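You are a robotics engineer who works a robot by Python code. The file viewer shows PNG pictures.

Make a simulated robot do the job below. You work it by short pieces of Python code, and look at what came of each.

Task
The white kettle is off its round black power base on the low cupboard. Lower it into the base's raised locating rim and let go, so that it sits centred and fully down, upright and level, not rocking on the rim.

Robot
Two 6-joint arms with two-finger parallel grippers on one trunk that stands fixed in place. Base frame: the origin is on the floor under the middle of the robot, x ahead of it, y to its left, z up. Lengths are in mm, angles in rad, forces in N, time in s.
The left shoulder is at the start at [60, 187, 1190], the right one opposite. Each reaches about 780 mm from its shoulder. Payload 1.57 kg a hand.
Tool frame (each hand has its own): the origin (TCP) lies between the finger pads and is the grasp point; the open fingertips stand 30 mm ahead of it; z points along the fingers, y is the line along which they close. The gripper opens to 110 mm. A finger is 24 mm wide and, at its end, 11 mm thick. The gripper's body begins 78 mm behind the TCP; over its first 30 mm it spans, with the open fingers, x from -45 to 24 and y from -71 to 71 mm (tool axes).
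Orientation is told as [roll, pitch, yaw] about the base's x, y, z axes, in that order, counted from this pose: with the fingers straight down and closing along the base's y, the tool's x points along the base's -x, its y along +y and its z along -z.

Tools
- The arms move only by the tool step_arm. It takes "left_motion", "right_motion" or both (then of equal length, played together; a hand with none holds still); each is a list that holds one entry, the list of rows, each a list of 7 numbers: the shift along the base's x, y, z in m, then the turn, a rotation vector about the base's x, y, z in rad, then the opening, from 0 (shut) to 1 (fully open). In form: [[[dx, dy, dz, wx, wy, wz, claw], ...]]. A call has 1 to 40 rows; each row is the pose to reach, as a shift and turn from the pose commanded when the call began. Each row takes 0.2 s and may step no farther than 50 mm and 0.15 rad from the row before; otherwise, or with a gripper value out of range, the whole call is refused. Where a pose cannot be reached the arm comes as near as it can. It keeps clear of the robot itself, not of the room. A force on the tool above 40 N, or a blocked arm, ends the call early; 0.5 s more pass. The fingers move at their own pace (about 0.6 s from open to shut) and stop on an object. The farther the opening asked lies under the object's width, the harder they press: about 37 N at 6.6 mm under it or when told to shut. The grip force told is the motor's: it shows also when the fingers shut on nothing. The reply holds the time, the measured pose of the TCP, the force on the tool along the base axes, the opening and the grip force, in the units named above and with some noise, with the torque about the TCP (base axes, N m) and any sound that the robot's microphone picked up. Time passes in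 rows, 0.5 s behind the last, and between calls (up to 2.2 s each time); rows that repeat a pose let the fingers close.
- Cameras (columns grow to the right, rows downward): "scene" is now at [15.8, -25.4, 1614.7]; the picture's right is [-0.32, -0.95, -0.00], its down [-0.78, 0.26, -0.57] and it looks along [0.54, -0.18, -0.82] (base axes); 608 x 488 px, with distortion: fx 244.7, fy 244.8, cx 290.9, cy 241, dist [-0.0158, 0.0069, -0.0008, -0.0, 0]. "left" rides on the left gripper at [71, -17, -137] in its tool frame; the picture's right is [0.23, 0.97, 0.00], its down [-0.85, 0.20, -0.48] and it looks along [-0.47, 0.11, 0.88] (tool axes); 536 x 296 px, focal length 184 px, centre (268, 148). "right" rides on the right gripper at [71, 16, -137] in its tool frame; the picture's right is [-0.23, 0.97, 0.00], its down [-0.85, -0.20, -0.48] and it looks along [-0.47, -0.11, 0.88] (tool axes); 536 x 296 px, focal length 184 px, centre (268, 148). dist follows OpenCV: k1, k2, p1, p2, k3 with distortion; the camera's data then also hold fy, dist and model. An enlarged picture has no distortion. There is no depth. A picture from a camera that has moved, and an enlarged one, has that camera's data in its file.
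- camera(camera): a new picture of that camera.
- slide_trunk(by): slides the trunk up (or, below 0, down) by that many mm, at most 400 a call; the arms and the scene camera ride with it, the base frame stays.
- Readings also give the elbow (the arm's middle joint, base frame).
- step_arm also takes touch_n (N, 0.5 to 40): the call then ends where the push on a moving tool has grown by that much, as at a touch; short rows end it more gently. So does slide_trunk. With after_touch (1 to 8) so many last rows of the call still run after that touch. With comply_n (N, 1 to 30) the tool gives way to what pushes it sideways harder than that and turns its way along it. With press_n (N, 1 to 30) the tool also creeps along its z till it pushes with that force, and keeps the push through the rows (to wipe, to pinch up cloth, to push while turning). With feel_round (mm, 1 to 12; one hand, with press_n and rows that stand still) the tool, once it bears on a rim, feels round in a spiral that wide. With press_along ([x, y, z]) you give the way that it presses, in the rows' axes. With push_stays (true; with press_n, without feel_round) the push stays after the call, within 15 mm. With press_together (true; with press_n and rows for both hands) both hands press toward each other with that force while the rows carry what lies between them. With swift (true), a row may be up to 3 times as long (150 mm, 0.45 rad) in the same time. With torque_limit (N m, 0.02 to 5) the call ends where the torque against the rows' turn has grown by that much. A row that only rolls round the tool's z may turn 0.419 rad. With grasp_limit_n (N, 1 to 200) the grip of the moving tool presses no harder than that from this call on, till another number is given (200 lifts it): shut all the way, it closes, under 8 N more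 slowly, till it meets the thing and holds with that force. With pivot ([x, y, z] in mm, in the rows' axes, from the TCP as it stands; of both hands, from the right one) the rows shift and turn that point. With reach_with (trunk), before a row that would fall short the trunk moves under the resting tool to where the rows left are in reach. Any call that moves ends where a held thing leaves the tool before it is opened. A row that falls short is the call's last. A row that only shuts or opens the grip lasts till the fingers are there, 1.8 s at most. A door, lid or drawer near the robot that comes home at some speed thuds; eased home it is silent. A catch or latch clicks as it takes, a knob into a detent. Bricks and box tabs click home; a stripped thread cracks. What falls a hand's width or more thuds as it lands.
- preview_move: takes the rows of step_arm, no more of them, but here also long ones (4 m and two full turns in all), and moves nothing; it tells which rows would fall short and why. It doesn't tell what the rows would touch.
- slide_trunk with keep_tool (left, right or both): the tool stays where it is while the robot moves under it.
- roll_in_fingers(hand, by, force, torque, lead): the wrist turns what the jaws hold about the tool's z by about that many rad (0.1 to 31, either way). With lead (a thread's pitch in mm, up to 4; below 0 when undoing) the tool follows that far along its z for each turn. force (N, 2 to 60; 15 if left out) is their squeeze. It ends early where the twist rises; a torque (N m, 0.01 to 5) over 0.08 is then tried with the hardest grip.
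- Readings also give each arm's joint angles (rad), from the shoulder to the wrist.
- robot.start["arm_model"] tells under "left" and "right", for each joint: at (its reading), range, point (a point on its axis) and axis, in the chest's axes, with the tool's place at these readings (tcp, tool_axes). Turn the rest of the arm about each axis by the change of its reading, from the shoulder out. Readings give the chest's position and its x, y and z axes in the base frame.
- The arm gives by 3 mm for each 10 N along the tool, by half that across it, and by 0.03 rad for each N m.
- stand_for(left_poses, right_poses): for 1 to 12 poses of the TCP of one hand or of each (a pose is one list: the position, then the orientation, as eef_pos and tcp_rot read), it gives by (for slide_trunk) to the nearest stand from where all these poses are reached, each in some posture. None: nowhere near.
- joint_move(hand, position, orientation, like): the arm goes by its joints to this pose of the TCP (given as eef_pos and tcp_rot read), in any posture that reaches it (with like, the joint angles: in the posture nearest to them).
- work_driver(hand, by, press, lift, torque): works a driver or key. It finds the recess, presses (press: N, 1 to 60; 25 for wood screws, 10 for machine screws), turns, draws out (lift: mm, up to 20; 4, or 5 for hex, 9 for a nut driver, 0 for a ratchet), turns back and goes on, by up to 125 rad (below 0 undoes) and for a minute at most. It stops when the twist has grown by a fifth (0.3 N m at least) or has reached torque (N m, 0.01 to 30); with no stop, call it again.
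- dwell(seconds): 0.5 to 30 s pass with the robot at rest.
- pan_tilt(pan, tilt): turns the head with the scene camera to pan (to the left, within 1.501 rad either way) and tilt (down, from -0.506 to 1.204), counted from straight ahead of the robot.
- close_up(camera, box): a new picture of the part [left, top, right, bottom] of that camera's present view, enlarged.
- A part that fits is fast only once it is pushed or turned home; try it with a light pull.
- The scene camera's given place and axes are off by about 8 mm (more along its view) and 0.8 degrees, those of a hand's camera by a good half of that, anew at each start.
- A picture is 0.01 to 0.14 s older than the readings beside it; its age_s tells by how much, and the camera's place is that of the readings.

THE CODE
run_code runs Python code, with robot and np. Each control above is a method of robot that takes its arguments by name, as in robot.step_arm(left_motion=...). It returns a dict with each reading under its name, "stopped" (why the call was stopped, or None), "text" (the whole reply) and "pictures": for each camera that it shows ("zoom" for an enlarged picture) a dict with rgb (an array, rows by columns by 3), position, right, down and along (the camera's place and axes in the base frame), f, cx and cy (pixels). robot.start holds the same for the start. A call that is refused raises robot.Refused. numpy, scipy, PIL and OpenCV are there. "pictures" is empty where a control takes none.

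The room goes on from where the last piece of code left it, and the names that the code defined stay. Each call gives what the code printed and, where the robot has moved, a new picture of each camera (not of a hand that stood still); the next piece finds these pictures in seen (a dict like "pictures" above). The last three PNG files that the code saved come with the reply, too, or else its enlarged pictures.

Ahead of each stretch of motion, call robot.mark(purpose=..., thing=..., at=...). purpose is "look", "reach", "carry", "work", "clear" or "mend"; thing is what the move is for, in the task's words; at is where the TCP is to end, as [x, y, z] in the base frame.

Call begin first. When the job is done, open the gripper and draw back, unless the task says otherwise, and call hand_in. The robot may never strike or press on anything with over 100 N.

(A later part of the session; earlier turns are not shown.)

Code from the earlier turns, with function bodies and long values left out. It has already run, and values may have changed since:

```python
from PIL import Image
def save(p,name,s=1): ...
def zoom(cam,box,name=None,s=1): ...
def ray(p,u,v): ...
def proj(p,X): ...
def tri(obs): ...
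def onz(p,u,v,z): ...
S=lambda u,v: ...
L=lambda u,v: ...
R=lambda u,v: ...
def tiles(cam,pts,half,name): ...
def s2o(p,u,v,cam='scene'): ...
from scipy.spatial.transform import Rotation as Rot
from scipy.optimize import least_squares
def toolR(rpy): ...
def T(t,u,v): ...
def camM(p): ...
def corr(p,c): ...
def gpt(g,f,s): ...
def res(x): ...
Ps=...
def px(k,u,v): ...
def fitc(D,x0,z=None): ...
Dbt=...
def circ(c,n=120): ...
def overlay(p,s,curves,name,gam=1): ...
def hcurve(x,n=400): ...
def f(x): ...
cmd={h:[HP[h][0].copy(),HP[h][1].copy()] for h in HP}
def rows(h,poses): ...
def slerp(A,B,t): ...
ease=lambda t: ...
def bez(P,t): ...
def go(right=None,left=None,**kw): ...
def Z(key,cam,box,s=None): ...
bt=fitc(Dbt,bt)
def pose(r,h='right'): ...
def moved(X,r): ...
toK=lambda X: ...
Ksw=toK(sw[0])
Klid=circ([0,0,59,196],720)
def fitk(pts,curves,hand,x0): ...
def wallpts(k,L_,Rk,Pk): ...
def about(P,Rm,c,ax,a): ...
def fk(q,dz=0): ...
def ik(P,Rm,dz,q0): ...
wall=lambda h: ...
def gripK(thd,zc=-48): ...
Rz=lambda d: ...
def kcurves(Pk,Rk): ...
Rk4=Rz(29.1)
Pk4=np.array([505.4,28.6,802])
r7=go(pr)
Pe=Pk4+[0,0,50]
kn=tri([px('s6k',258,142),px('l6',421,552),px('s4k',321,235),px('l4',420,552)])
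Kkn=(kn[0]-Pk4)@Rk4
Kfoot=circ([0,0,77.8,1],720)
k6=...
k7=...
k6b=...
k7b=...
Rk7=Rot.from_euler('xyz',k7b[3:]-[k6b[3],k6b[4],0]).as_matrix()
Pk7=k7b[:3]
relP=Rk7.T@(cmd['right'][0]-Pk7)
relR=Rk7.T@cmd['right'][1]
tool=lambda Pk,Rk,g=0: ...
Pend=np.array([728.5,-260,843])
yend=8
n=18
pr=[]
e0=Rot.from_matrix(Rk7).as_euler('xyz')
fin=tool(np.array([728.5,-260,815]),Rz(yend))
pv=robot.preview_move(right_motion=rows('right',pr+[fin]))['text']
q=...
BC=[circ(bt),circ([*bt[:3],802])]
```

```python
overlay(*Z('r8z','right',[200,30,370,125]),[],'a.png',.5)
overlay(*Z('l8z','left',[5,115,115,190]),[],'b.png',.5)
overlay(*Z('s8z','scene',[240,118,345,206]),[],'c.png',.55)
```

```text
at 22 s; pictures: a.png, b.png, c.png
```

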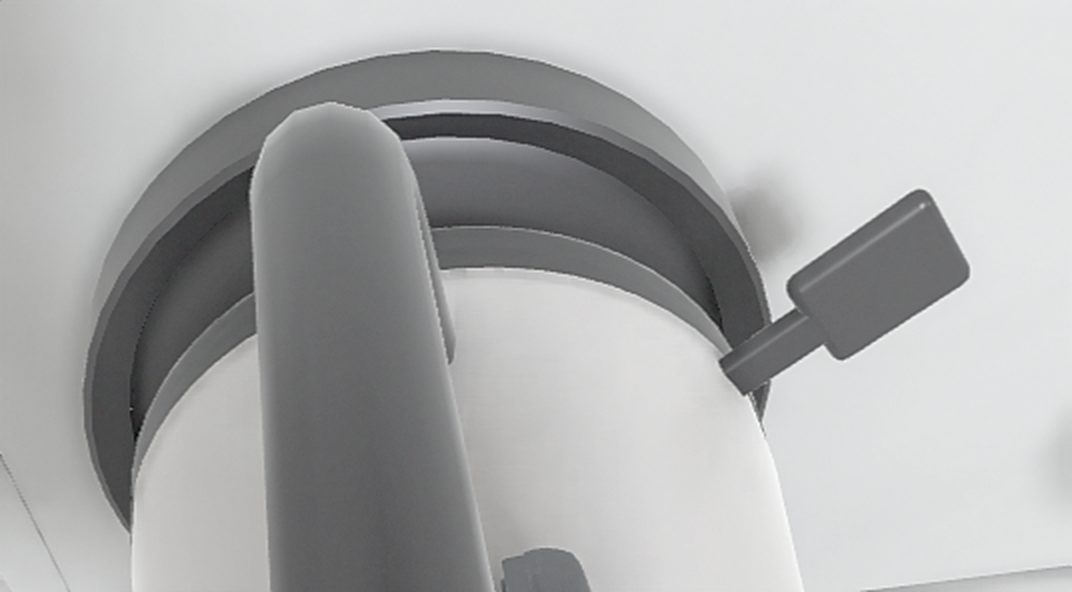

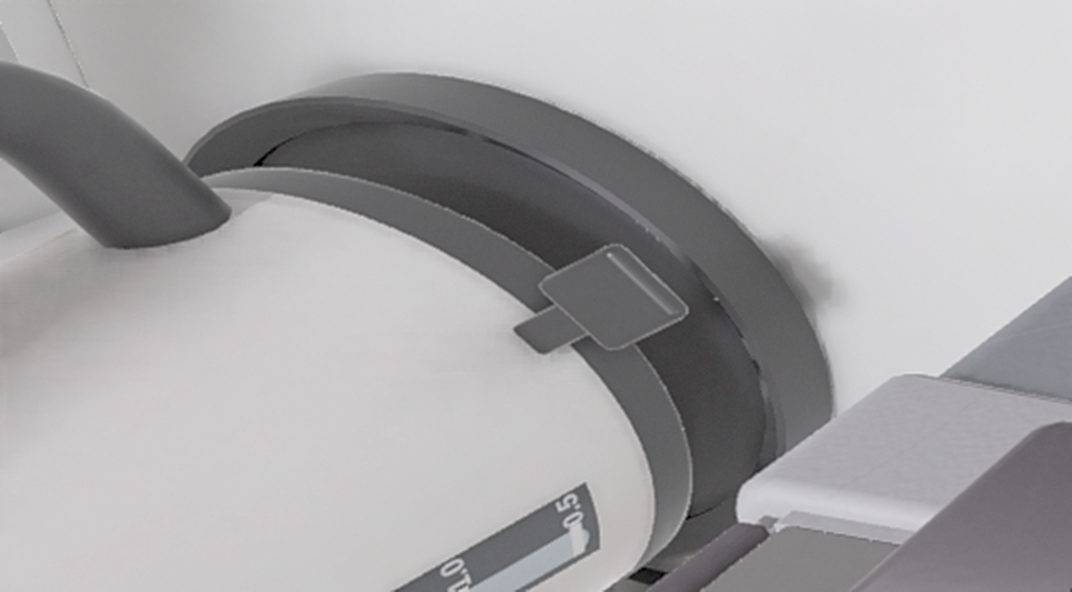

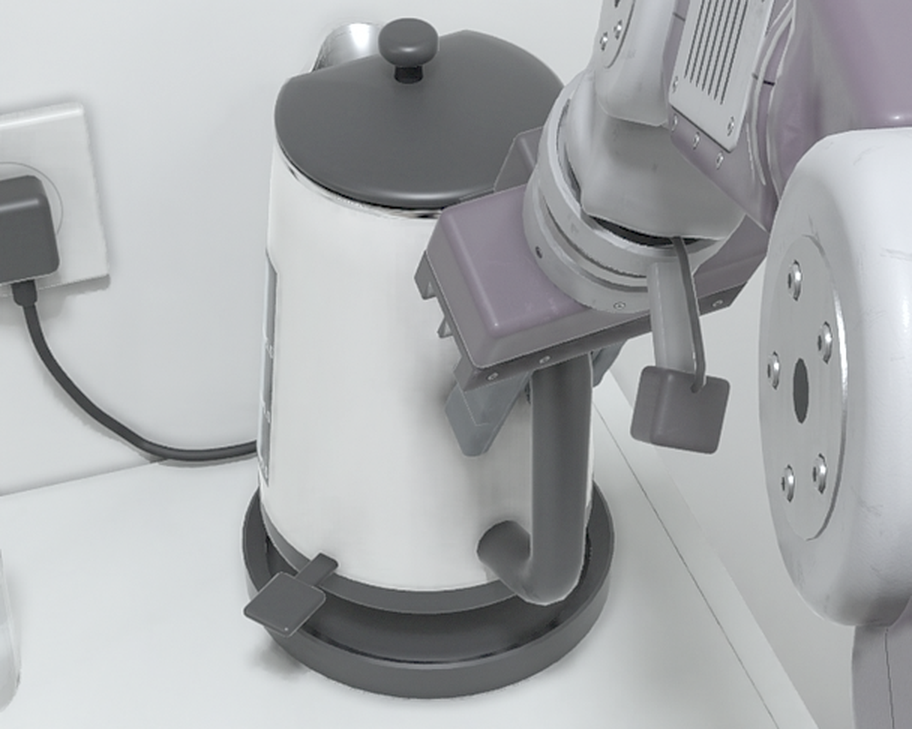

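```python
E={'btop':{'r8z':[(83,405),(100,318),(150,234),(215,175),(390,103),(450,98),(520,103),(600,127),(680,180),(740,250),(765,310),(100,480),(125,525)],
 'l8z':[(190,153),(230,117),(300,97),(380,100),(470,122),(560,161),(650,222),(730,300),(775,375),(785,440)],
 's8z':[(242,540),(250,502),(330,650),(380,666),(430,670),(480,664),(540,640),(590,597),(613,540),(602,497)]},
'bbot':{'r8z':[(130,212),(200,135),(300,77),(380,55),(450,50),(530,60),(610,90),(680,137),(725,195)],
 'l8z':[(350,77),(410,72),(490,86),(570,115),(660,161),(740,223),(800,300),(830,370)],
 's8z':[(300,661),(360,690),(430,698),(490,690),(550,664),(595,622)]},
'foot':{'r8z':[(150,405),(195,342),(250,293),(440,227),(500,226),(570,237),(640,267),(700,313)],
 'l8z':[(220,172),(280,166),(350,176),(440,204),(520,246),(660,378),(685,430),(693,480),(680,530)],
 's8z':[(280,556),(350,603),(400,613),(450,613),(500,603)]},
'band':{'r8z':[(160,428),(200,377),(250,337),(450,268),(520,268),(590,283),(660,316),(715,358)],
 'l8z':[(300,196),(380,223),(460,261),(520,300),(600,378),(640,440),(654,500)],
 's8z':[(280,532),(350,580),(400,590),(450,590),(490,582)]},
'lid':{'s8z':[(274,120),(290,157),(330,189),(380,205),(420,208),(470,30),(520,48),(555,76)]}}
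views=['r8z','l8z','s8z']
def cdist(p,u,v,c,Rm,r):
    o,d=ray(p,u,v);a=np.linspace(0,2*np.pi,721);X=np.c_[r*np.cos(a),r*np.sin(a),0*a]@Rm.T+c
    Y=(X-o)-np.outer((X-o)@d,d);i=np.linalg.norm(Y[:-1],axis=1).argmin();t=Y[i+1]-Y[i];t/=np.linalg.norm(t)
    return np.cross(t,Y[i])@d
def f2(x):
    Pk=x[:3];Rk=Rot.from_euler('xyz',[x[3],x[4],np.radians(yend)]).as_matrix();b=x[5:7];rb,zt,rf,hb=x[7:11];I=np.eye(3)
    M={'btop':(np.r_[b,zt],I,rb),'bbot':(np.r_[b,802],I,rb),'foot':(Pk,Rk,rf),'band':(Pk+Rk[:,2]*hb,Rk,rf),'lid':(Pk+Rk[:,2]*196,Rk,59)}
    r=[]
    for j,k in enumerate(views):
        c=np.r_[0,0,0,x[11+3*j:14+3*j]];p=corr(Ps[k][0],c);r+=list(c[3:]/(.008 if j==0 else .002)*.4)
        for n_ in E:
            for u,v in E[n_].get(k,[]): r.append(cdist(p,*px(k,u,v)[1:],*M[n_]))
    return np.array(r)
s=least_squares(f2,np.r_[Pend,0,0,728.5,-260,89.5,824.5,77.8,14,np.zeros(9)],x_scale='jac',diff_step=None)
print(s.x[:3],np.degrees(s.x[3:5]),s.x[5:11],s.x[11:],np.sqrt(np.mean(s.fun**2)))
cov=np.linalg.inv(s.jac.T@s.jac)*np.mean(s.fun**2);print(np.sqrt(cov[0,0]+cov[5,5]-2*cov[0,5]),np.sqrt(cov[1,1]+cov[6,6]-2*cov[1,6]))
x8=s.x
```

```text
[ 732.416 -259.542  845.797] [-0.315 -1.421] [ 729.852 -259.938   89.785  821.872   78.865   14.535] [-0.005  0.006 -0.004  0.     0.002  0.002 -0.    -0.     0.001] 0.40739659300983183
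0.43672977173523164 0.3296787547552458
at 22 s; pictures: none, as the robot has not moved
```

```python
Pk8=x8[:3].copy();Rk8=Rot.from_euler('xyz',[np.radians(-.3),np.radians(-1.1),np.radians(yend)]).as_matrix()
relP=Rk8.T@(cmd['right'][0]-Pk8);relR=Rk8.T@cmd['right'][1]
bxy=x8[5:7]+[.3,0];zs=[842,837,832,827.5,824,821.5,819.5,818,816.5,815,813.5,812,810.5,809];pr=[]
for i,z in enumerate(zs):
    t=min(1,(i+1)/3);pr.append(tool(np.r_[Pk8[:2]+(bxy-Pk8[:2])*t,z],slerp(Rk8,Rz(yend),t)))
robot.mark(purpose='carry',thing='white kettle',at=pr[9][0].round(1).tolist())
r9=go(pr,touch_n=9)
print([p[0].round(1) for p in pr[5:]])
overlay(*Z('r9z','right',[200,30,370,125]),[],'a.png',.5)
overlay(*Z('l9z','left',[5,115,115,190]),[],'b.png',.5)
overlay(*Z('s9z','scene',[240,118,345,206]),[],'c.png',.55)
```

```text
time: 24.9
left_eef_pos: [430.5, 222.7, 1093.8]
left_tcp_rot: [0.003, 0.002, -0.001]
left_contact_force: [-1.0, 0.6, -0.1]
left_moment: [0.0, 0.03, -0.04]
left_width: 109.9
left_grasp_force: 0.2
left_joint angles: [0.098, 0.293, 0.0, 1.436, 0.0, 1.412, -0.098]
left_elbow: [172.7, 198.9, 1343.9]
right_eef_pos: [640.2, -271.4, 947.4]
right_tcp_rot: [-0.001, -0.493, 0.134]
right_contact_force: [0.7, 0.4, -8.9]
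right_moment: [-0.08, 0.46, 0.05]
right_width: 23.7
right_grasp_force: 37.0
right_joint angles: [0.209, 0.836, 0.0, 1.208, 0.267, 0.642, -0.522]
right_elbow: [291.0, -236.3, 1249.3]
right joints allow a turn about the tool's z of: [3.491, -2.443]
trunk travel left (down, up): [-610.0, 380.0]
chest position: [3.7, -0.0, 1081.8]
chest axes: [[1.0, 0.0, -0.0031], [0.0, 1.0, 0.0007], [0.0031, -0.0007, 1.0]]
head pan, tilt: [-0.321, 0.965]
stopped in row 12 (right hand): the force on the tool changed by as much as was asked; the commanded pose now lies on the row's line, as far along as the tool got
[array([ 642.4, -272.1,  951.1]), array([ 642.4, -272.1,  949.1]), array([ 642.4, -272.1,  947.6]), array([ 642.4, -272.1,  946.1]), array([ 642.4, -272.1,  944.6]), array([ 642.4, -272.1,  943.1]), array([ 642.4, -272.1,  941.6]), array([ 642.4, -272.1,  940.1]), array([ 642.4, -272.1,  938.6])]
at 25 s; pictures: scene, right, a.png, b.png, c.png
```

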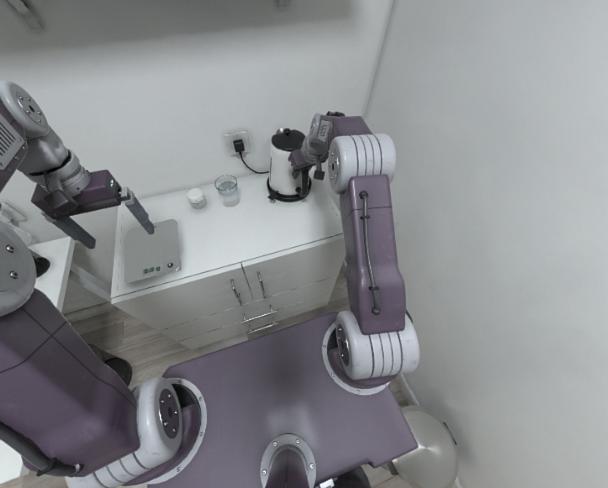

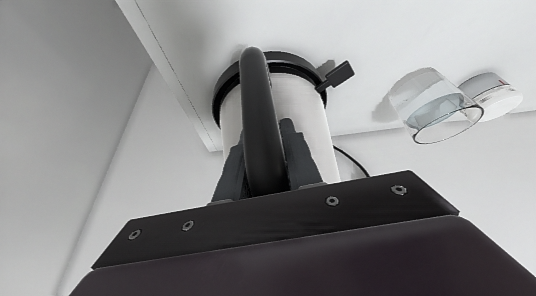

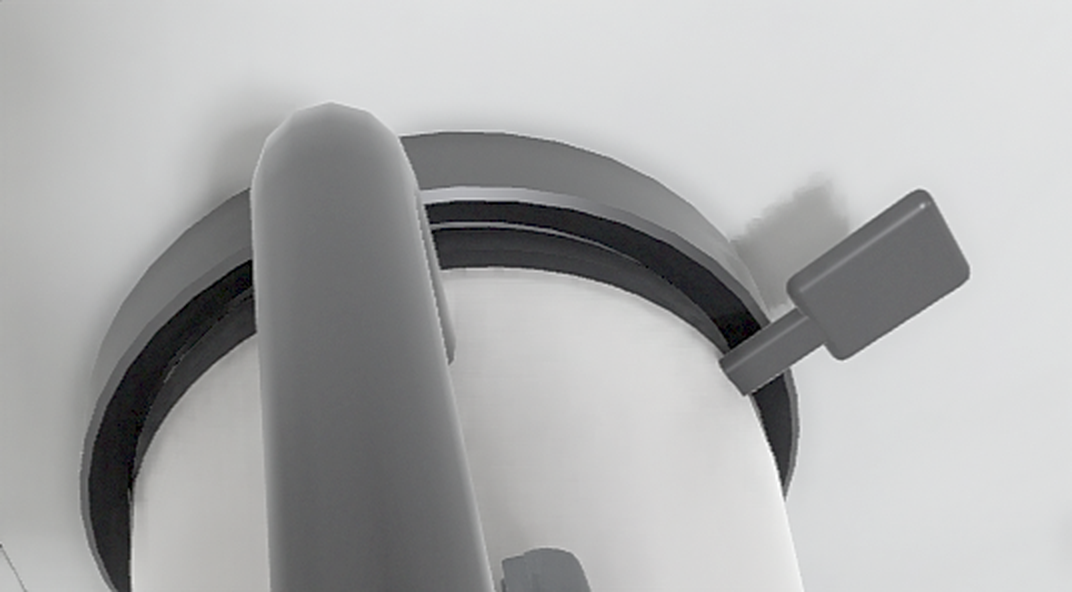

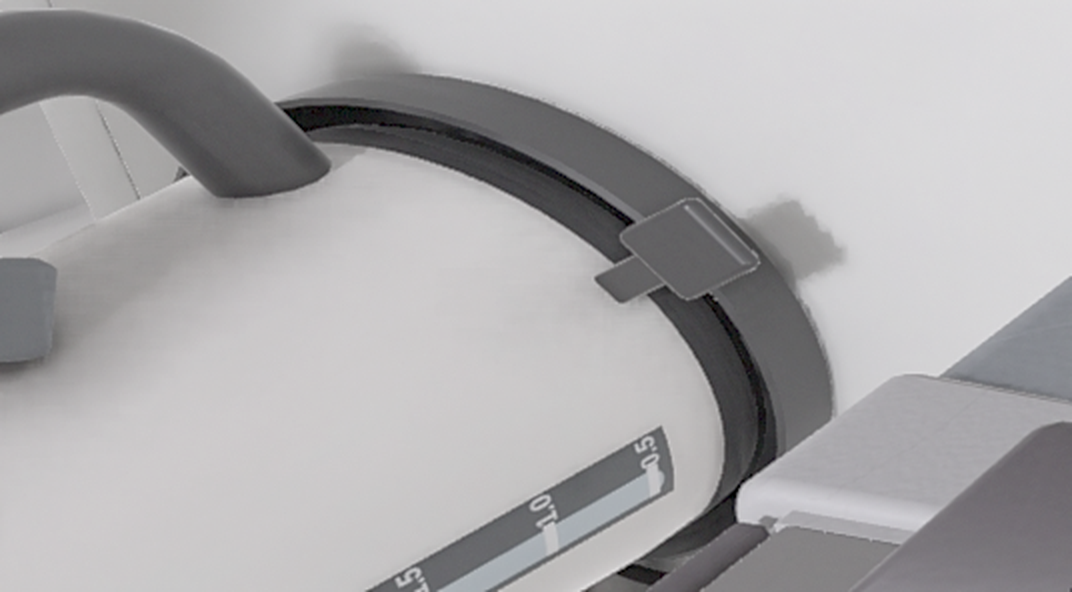

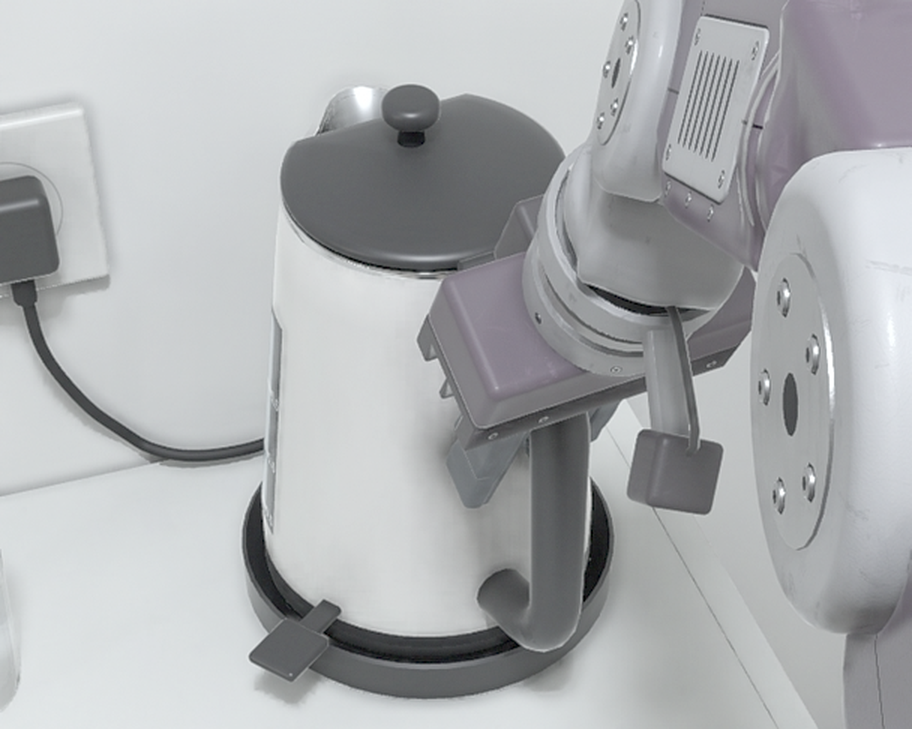

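```python
P,Rm=cmd['right']
robot.mark(purpose='carry',thing='white kettle',at=(P+[0,0,-2.5]).round(1).tolist())
r10=go([(P+[0,0,-1.3],Rm,0),(P+[0,0,-2.5],Rm,0)])
P,Rm=cmd['right'];fw=Rz(yend)[:,0]
Pout=P-150*fw+[0,0,95]
if r10['right_contact_force'][2]>-6:
    robot.mark(purpose='clear',thing='white kettle',at=Pout.round(1).tolist())
    r11=go([(P,Rm,.55)])
overlay(*Z('r11z','right',[200,30,370,125]),[],'a.png',.5)
overlay(*Z('l11z','left',[5,115,115,190]),[],'b.png',.5)
overlay(*Z('s11z','scene',[240,118,345,206]),[],'c.png',.55)
```

```text
time: 25.4
left_eef_pos: [429.1, 223.3, 1095.1]
left_tcp_rot: [0.003, 0.001, -0.001]
left_contact_force: [-0.3, 0.6, -0.6]
left_moment: [-0.05, 0.02, -0.02]
left_width: 109.9
left_grasp_force: 0.1
left_joint angles: [0.098, 0.293, 0.0, 1.436, 0.0, 1.412, -0.098]
left_elbow: [175.2, 196.1, 1346.4]
right_eef_pos: [640.6, -271.4, 947.3]
right_tcp_rot: [-0.001, -0.493, 0.134]
right_contact_force: [-1.2, -0.2, -5.1]
right_moment: [-0.09, 0.66, -0.01]
right_width: 23.7
right_grasp_force: 37.2
right_joint angles: [0.209, 0.841, 0.0, 1.199, 0.267, 0.646, -0.52]
right_elbow: [291.5, -237.6, 1247.3]
right joints allow a turn about the tool's z of: [3.491, -2.443]
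trunk travel left (down, up): [-610.0, 380.0]
chest position: [2.5, -0.3, 1081.7]
chest axes: [[1.0, -0.0001, -0.0023], [0.0001, 1.0, 0.0006], [0.0023, -0.0006, 1.0]]
head pan, tilt: [-0.321, 0.965]
time: 27.8
left_eef_pos: [429.2, 223.6, 1095.0]
left_tcp_rot: [0.003, 0.001, -0.001]
left_contact_force: [-0.2, 0.3, 0.6]
left_mean force: [0.22, -0.06, 0.02]
left_moment: [0.01, -0.03, 0.02]
left_width: 109.9
left_grasp_force: 0.0
left_joint angles: [0.098, 0.297, 0.0, 1.433, 0.0, 1.412, -0.098]
left_elbow: [174.6, 200.6, 1345.6]
right_eef_pos: [637.1, -272.0, 946.8]
right_tcp_rot: [-0.003, -0.481, 0.134]
right_contact_force: [0.0, -1.0, 0.2]
right_mean force: [-0.18, 0.03, -0.87]
right_moment: [-0.04, 0.03, 0.0]
right_width: 60.6
right_grasp_force: 0.1
right_joint angles: [0.209, 0.84, 0.0, 1.204, 0.257, 0.654, -0.513]
right_elbow: [290.5, -234.8, 1244.1]
right joints allow a turn about the tool's z of: [3.491, -2.443]
trunk travel left (down, up): [-610.0, 380.0]
chest position: [2.1, 0.1, 1081.6]
chest axes: [[1.0, 0.0, -0.0018], [0.0, 1.0, 0.0002], [0.0018, -0.0002, 1.0]]
head pan, tilt: [-0.321, 0.965]
at 28 s; pictures: scene, right, a.png, b.png, c.png
```

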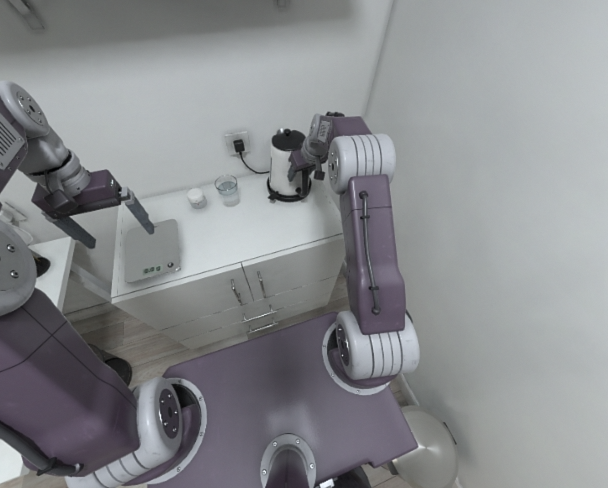

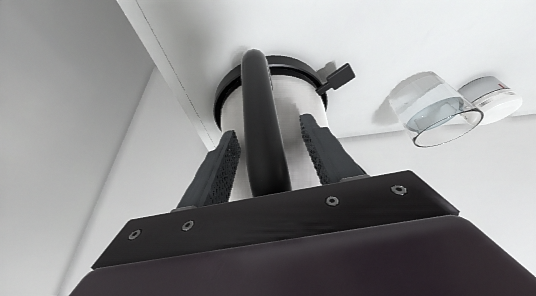

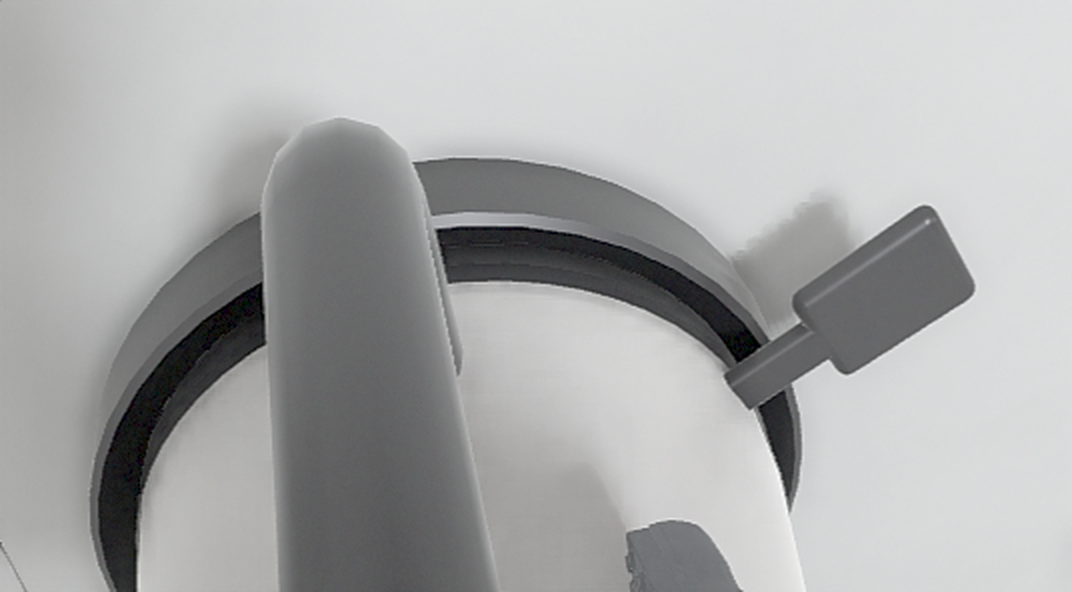

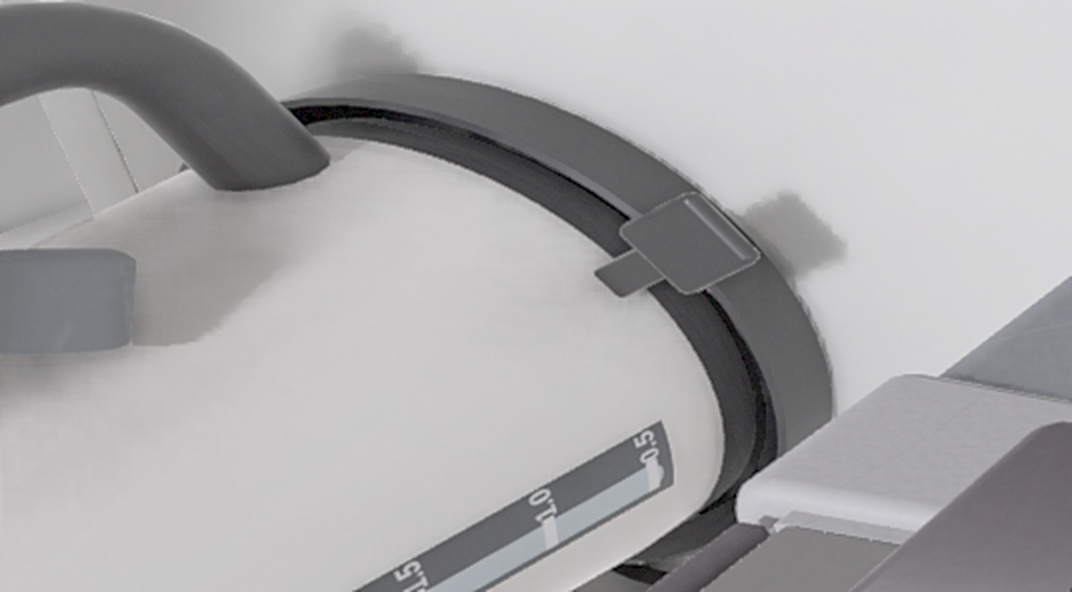

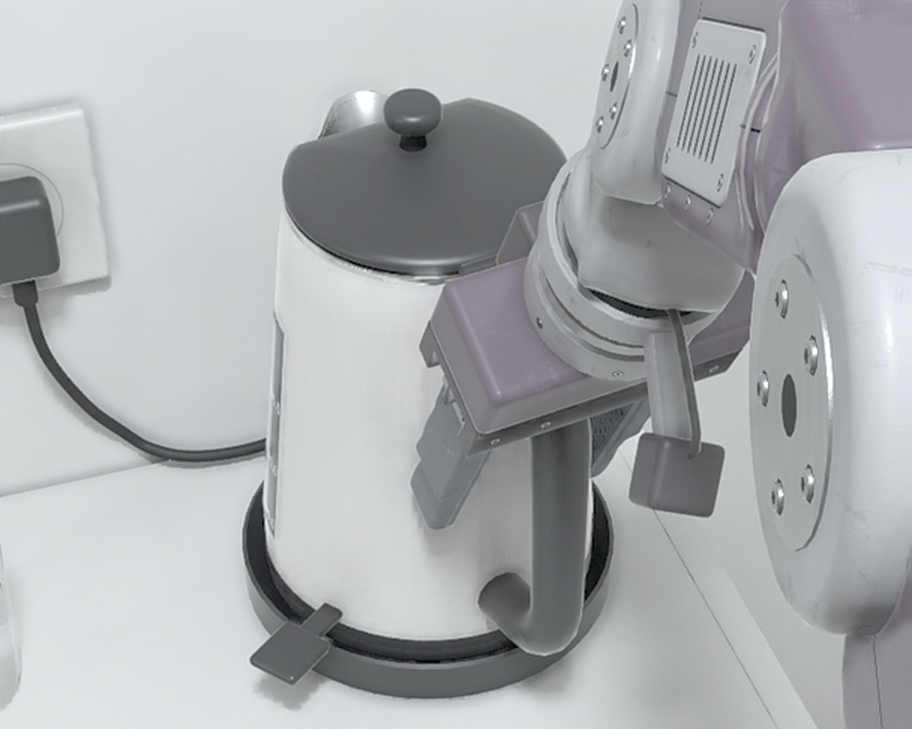

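```python
from scipy.ndimage import map_coordinates,gaussian_filter
def edges(k,c,Rm,r,angs,w=5,thr=12):
    p,s=Ps[k];g=gaussian_filter(np.asarray(p['rgb'],float).mean(2),.7);out=[]
    for a in np.radians(angs):
        X=np.array([[r*np.cos(a),r*np.sin(a),0],[r*np.cos(a+.01),r*np.sin(a+.01),0]])@Rm.T+c;uv=proj(corr(p,dc.get(k,np.zeros(6))),X);t=uv[1]-uv[0];t/=np.linalg.norm(t);nv=np.array([-t[1],t[0]])
        ss=np.arange(-w,w+.01,.1);v=map_coordinates(g,(uv[0]+ss[:,None]*nv)[:,::-1].T,order=3);d=np.abs(np.gradient(v,.1));i=d.argmax()
        if d[i]>thr and 3<i<len(ss)-4: out.append(tuple((uv[0]+ss[i]*nv+.5)*s-.5))
    return out
def seat(views,x0,its=(7,3)):
    global dc
    x=x0.copy()
    def model(x):
        Pk=x[:3];Rk=Rot.from_euler('xyz',[x[3],x[4],0]).as_matrix();I=np.eye(3)
        return {'bbot':(np.r_[x[5:7],802],I,x8[7]),'btop':(np.r_[x[5:7],x8[8]],I,x8[7]),'band':(Pk+Rk[:,2]*x8[10],Rk,x[7]),'lid':(Pk+Rk[:,2]*x[8],Rk,x[9])}
    A={'r':{'bbot':np.r_[125:180:4,215:255:4],'btop':np.r_[88:108:3,265:285:3],'band':np.r_[135:182:3,222:255:3]},'l':{'bbot':np.r_[75:105:3,140:180:3],'band':np.r_[70:122:3,138:180:3]},
       's':{'bbot':np.r_[140:190:3,212:240:3],'btop':np.r_[66:100:3,245:285:3],'band':np.r_[98:122:3,140:185:3],'lid':np.r_[80:180:4]}}
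    for w in its:
        dc={k:np.r_[0,0,0,x[10+3*j:13+3*j]] for j,k in enumerate(views)};M=model(x)
        E={k:{n_:edges(k,*M[n_],a,w) for n_,a in A[k[0]].items()} for k in views}
        def f(x):
            M=model(x);r=[(x[8]-196)*.3,(x[9]-59)*.3]
            for j,k in enumerate(views):
                c=np.r_[0,0,0,x[10+3*j:13+3*j]];p=corr(Ps[k][0],c);r+=list(c[3:]/(.008 if j==0 else .002)*.4)
                for n_ in E[k]:
                    for u,v in E[k][n_]: r.append(cdist(p,*px(k,u,v)[1:],*M[n_]))
            return np.array(r)
        s=least_squares(f,x,x_scale='jac',loss='soft_l1',f_scale=.4,max_nfev=15);x=s.x
    print('foot',x[:3],'tilt deg',np.degrees(x[3:5]),'offset',x[:2]-x[5:7],x[7:10],'median res',np.median(np.abs(s.fun)),len(s.fun))
    M=model(x)
    for j,(k,n_) in enumerate(zip(views,'abc')): overlay(corr(Ps[k][0],np.r_[0,0,0,x[10+3*j:13+3*j]]),Ps[k][1],[circ([0,0,r,0])@Rm.T+c for c,Rm,r in M.values()],n_+'.png',.55)
    return x
x11=seat(['r11z','l11z','s11z'],np.r_[728.5,-260,817,0,0,x8[5:7],78.8,196,59,0,.004,0,x8[14:]])
```

```text
foot [ 724.123 -258.38   819.43 ] tilt deg [ 0.043 -0.791] offset [-3.294  1.094] [ 78.617 194.035  58.908] median res 0.10608695853410681 221
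at 28 s; pictures: a.png, b.png, c.png
```

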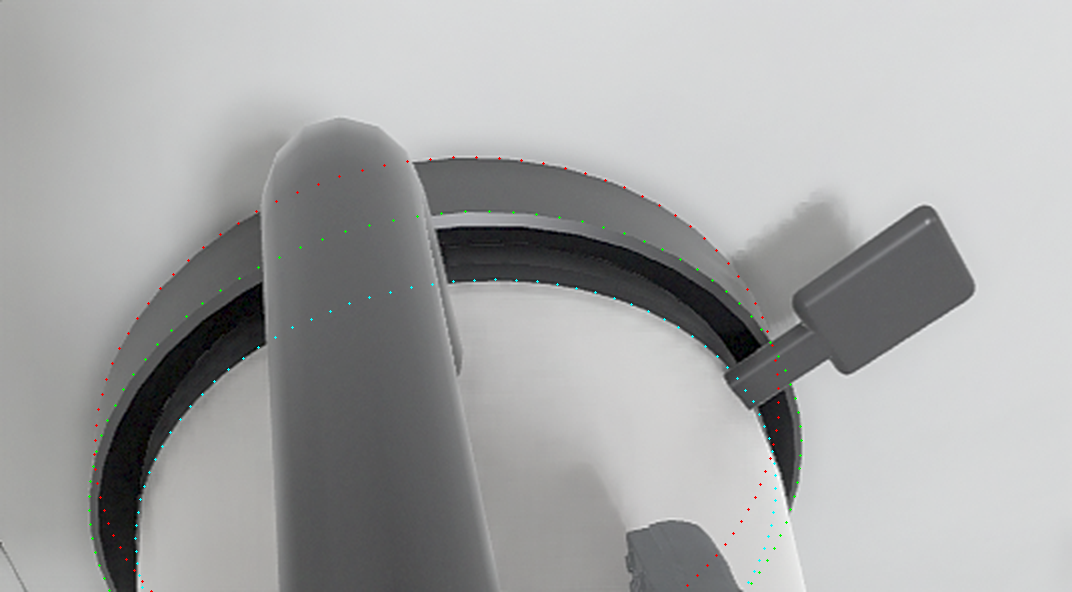

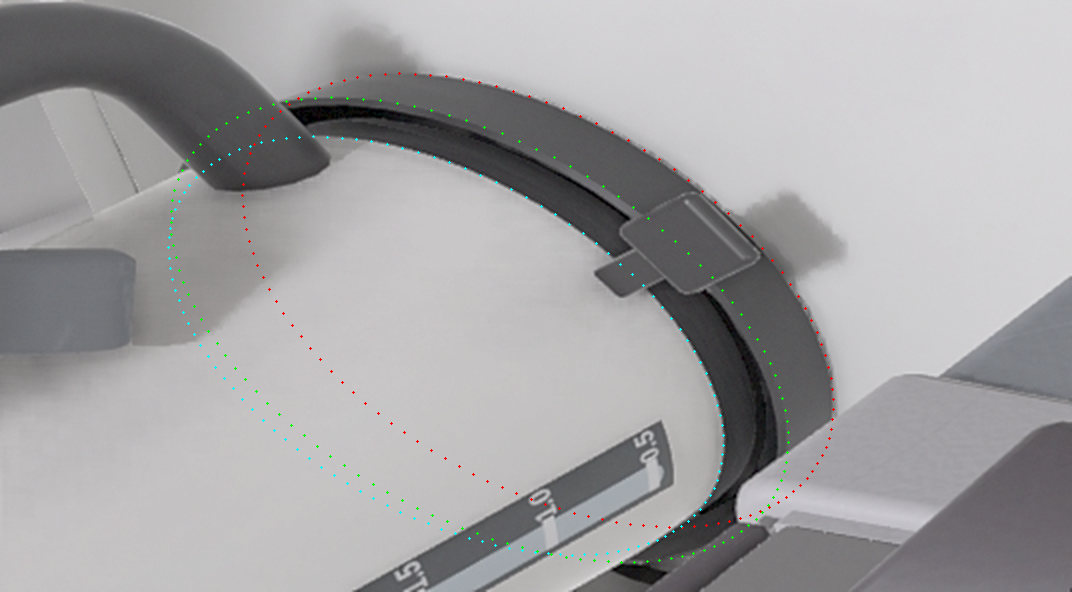

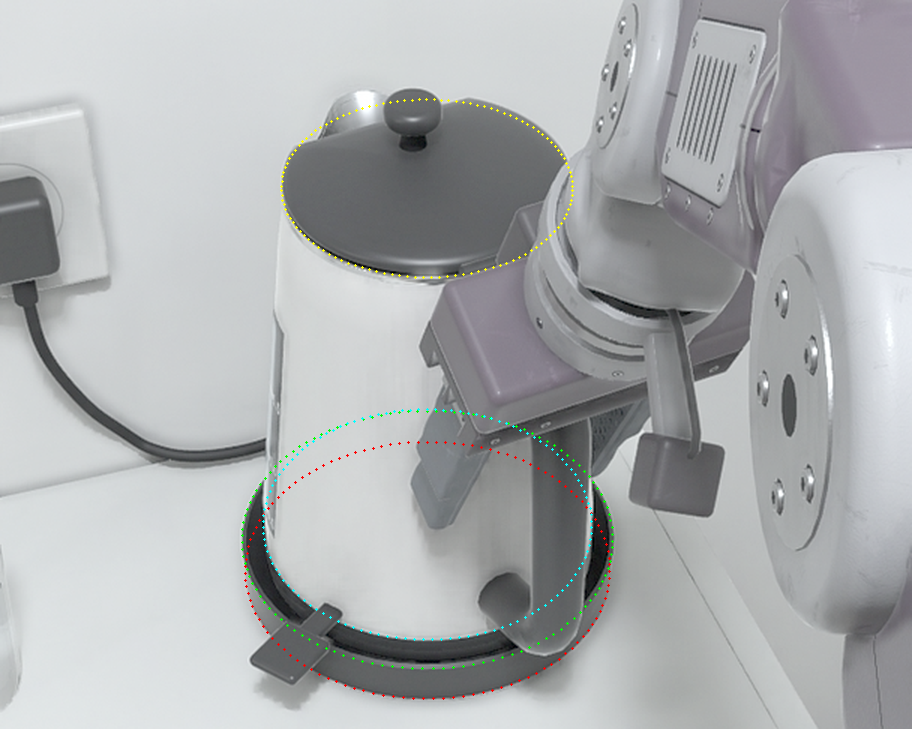

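```python
def crop(cam,box):
    acc=[zoom(cam,box) for _ in range(4)];p=dict(acc[0]);p['rgb']=np.mean([a['rgb'] for a in acc],0);return p
def enh(p,hi=90): return (255*np.clip(np.asarray(p['rgb'],float)/hi,0,1)**.7).astype(np.uint8)
g1=crop('right',[255,48,344,97]);g2=crop('right',[200,62,289,111]);g3=crop('left',[30,118,119,178])
for g,n_ in zip((g1,g2,g3),'abc'): Image.fromarray(enh(g)).resize((1072,592),Image.LANCZOS).save(n_+'.png')
# pocket profile from the empty base
Eb={'top':{'r1b':Dbt['r1b'],'r7b':[(130,258),(140,222),(165,200),(150,305),(220,365),(320,420),(430,463),(560,494),(680,504),(800,492),(870,462),(907,405)]},
'bot':{'r1b':[(260,104),(330,83),(410,77),(500,84),(600,107),(700,146),(790,200),(860,270),(888,335)],'r7b':[(240,124),(310,101),(400,95),(500,102),(620,125),(740,168),(850,235),(915,315)]},
'lip':{'r1b':[(203,260),(222,313),(280,376),(360,426),(450,462),(550,487),(640,493),(740,484)],'r7b':[(204,260),(230,311),(300,367),(400,418),(500,450),(600,469),(680,473),(780,462)]},
'floor':{'r1b':[(208,260),(227,309),(284,370),(364,419),(453,455),(551,480),(640,487)],'r7b':[(208,259),(234,307),(303,361),(403,411),(502,443),(601,462),(680,467)]}}
def fb(x):
    I=np.eye(3);M={'top':(np.r_[x[:2],x[3]],I,x[2]),'bot':(np.r_[x[:2],802],I,x[2]),'lip':(np.r_[x[:2],x[5]],I,x[4]),'floor':(np.r_[x[:2],x[6]],I,x[4])};r=[]
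    for j,k in enumerate(['r1b','r7b']):
        c=np.r_[0,0,0,x[7+3*j:10+3*j]];p=corr(Ps[k][0],c);r+=list(c[3:]/(.002 if j==0 else .01)*.4)
        for n_ in Eb:
            for u,v in Eb[n_][k]: r.append(cdist(p,*px(k,u,v)[1:],*M[n_]))
    return np.array(r)
s=least_squares(fb,np.r_[728,-260,89.5,823,80,818,816,np.zeros(6)],x_scale='jac');print('centre,R,ztop,Rin,zlip,zfloor',s.x[:7],np.sqrt(np.mean(s.fun**2)));xb=s.x
```

```text
centre,R,ztop,Rin,zlip,zfloor [ 728.877 -260.177   89.845  822.761   79.496  816.514  814.259] 0.36820853498116723
at 28 s; pictures: a.png, b.png, c.png
```

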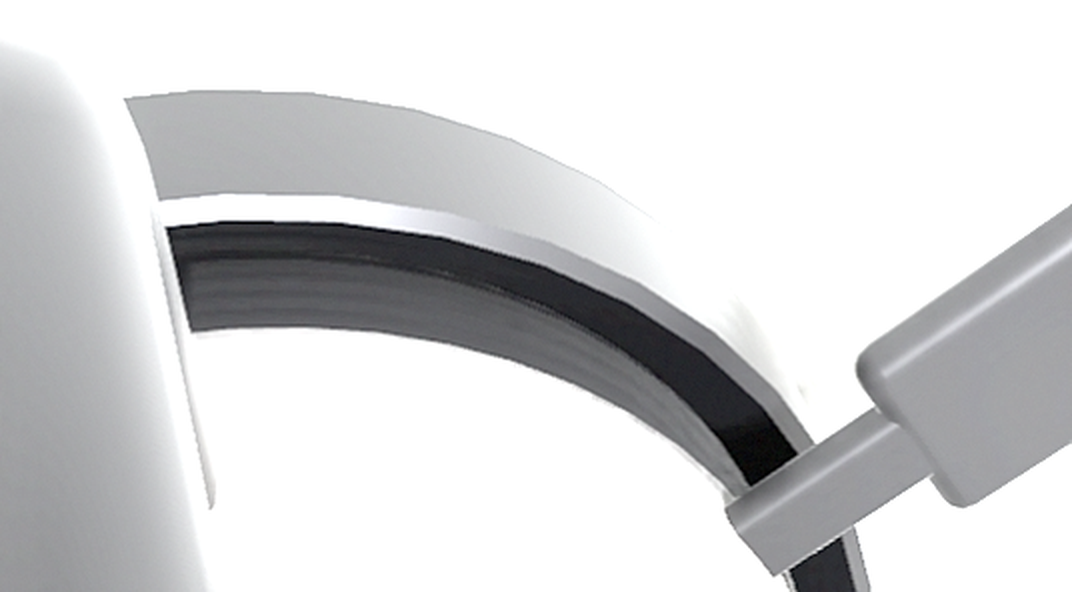

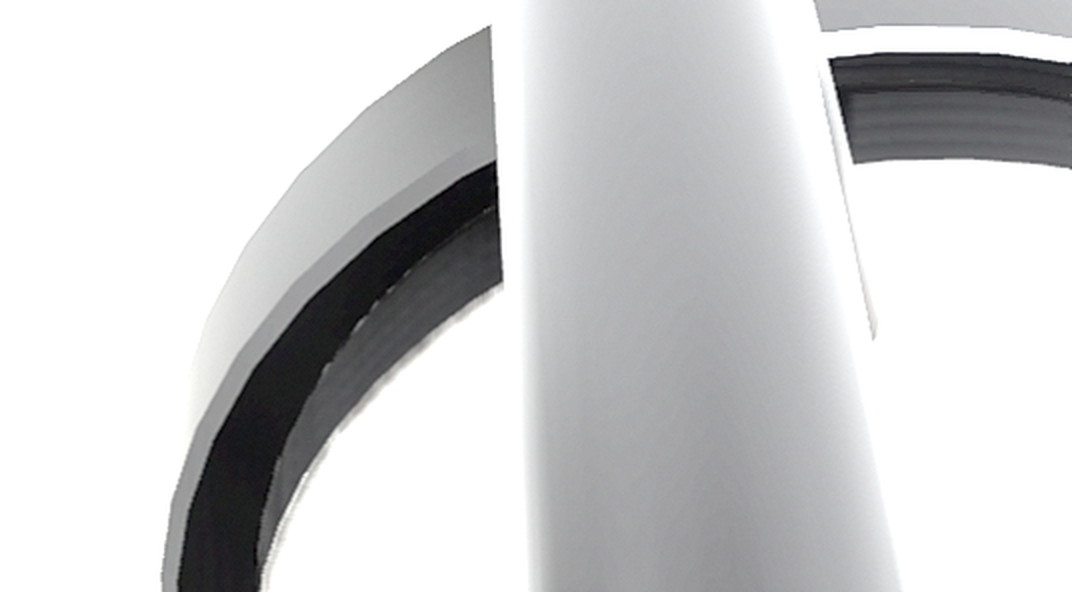

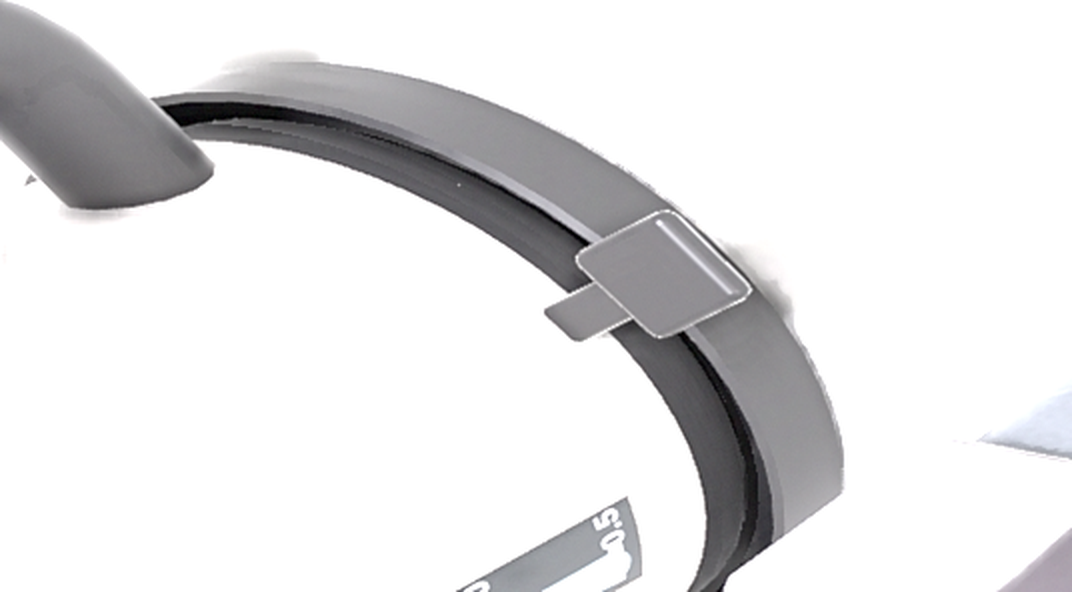

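```python
P,Rm=cmd['right'];n=8
pr=[(P+(Pout-P)*ease(i/n),Rm,.55+.45*ease(i/n)) for i in range(1,n+1)]
pv=robot.preview_move(right_motion=rows('right',pr))['text'];print(pv)
if 'every row' in pv:
    robot.mark(purpose='clear',thing='white kettle',at=Pout.round(1).tolist())
    r12=go(pr)
    Pf=np.array([727.3,-260.2,814.3]);cv=[circ([*Pf[:2],78,814.3+14.5]),circ([*Pf[:2],59,814.3+196]),np.array([Kkn,Ksw])@Rz(yend).T+Pf,circ([*xb[:4]]),circ([*xb[:3],802])]
    overlay(*Z('s12','scene',[240,118,345,206]),cv,'c.png',.6)
    overlay(*Z('l12','left',[0,100,130,200]),cv,'b.png',.6)
    overlay(*Z('r12','right',[190,80,370,200]),cv,'a.png',.6)
```

```text
every row is in reach
time: 29.9
left_eef_pos: [429.0, 223.6, 1095.0]
left_tcp_rot: [0.003, 0.001, -0.001]
left_contact_force: [0.4, -0.2, 0.4]
left_moment: [-0.03, -0.01, 0.04]
left_width: 109.9
left_grasp_force: 0.1
left_joint angles: [0.096, 0.3, 0.0, 1.429, 0.0, 1.414, -0.096]
left_elbow: [176.6, 196.4, 1345.4]
right_eef_pos: [493.3, -292.1, 1039.9]
right_tcp_rot: [-0.004, -0.484, 0.14]
right_contact_force: [0.2, 0.1, -0.1]
right_moment: [0.02, 0.05, -0.02]
right_width: 107.8
right_grasp_force: 0.1
right_joint angles: [0.356, 0.258, 0.0, 1.82, 0.361, 0.658, -0.733]
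right_elbow: [159.8, -223.0, 1348.7]
right joints allow a turn about the tool's z of: [3.665, -2.269]
trunk travel left (down, up): [-610.0, 380.0]
chest position: [0.5, 0.0, 1080.9]
chest axes: [[1.0, 0.0, -0.001], [0.0, 1.0, 0.0002], [0.001, -0.0002, 1.0]]
head pan, tilt: [-0.321, 0.965]
at 30 s; pictures: scene, right, c.png, b.png, a.png
```

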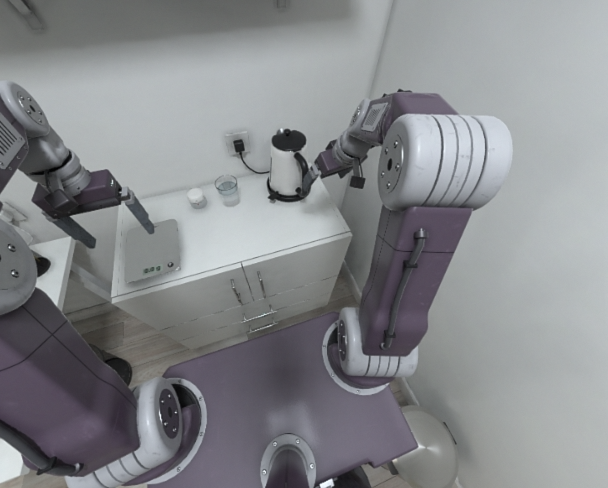

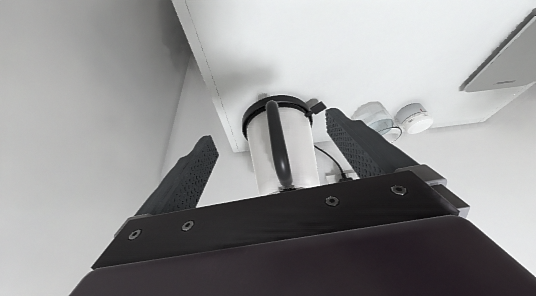

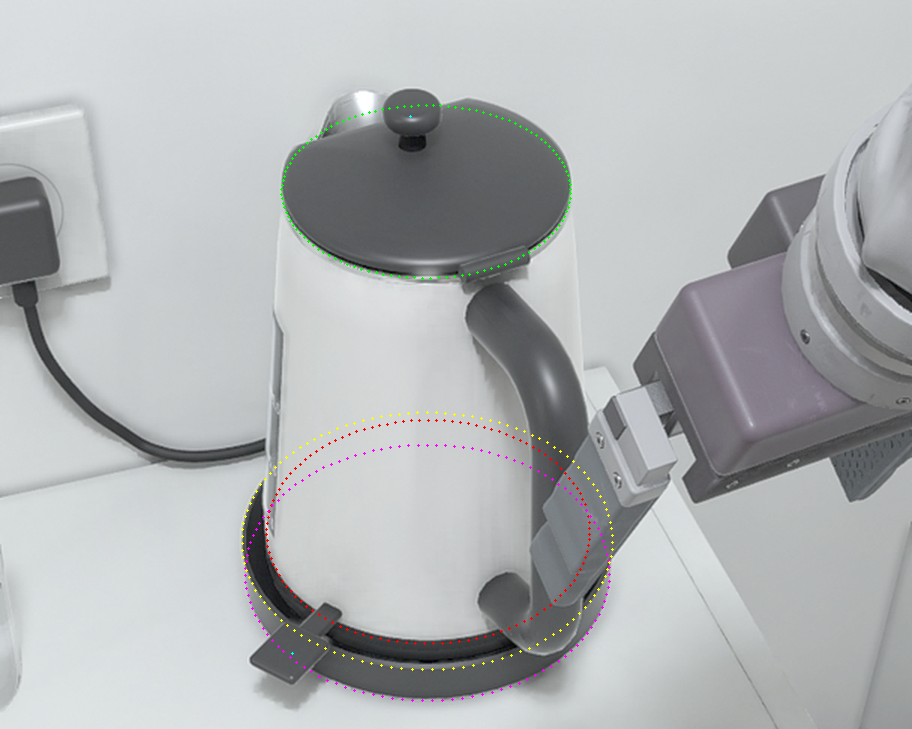

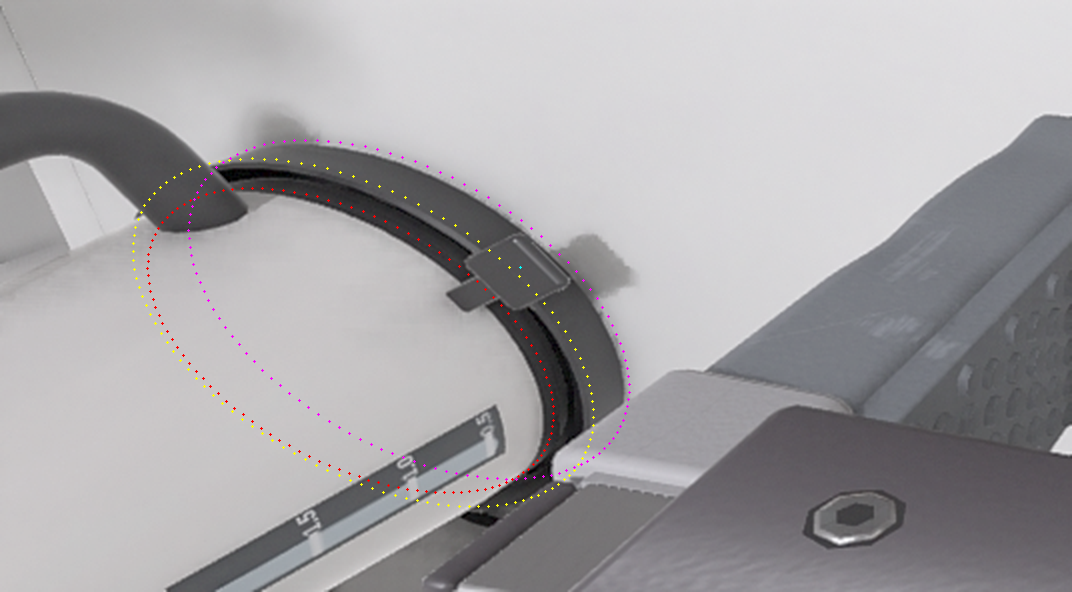

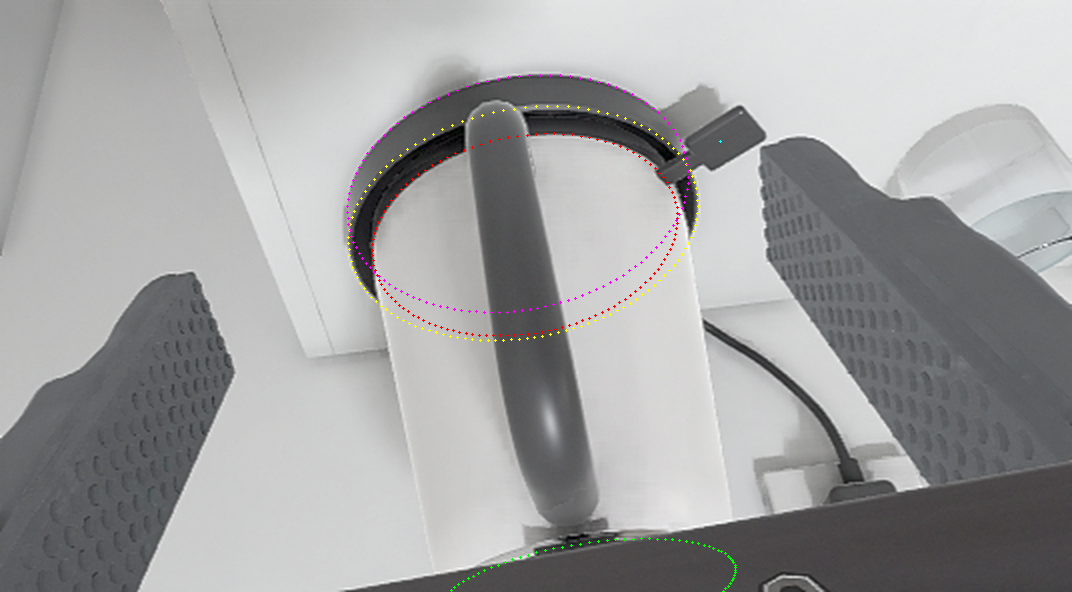

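Request:
hand_in()

```text
Handed in.
```

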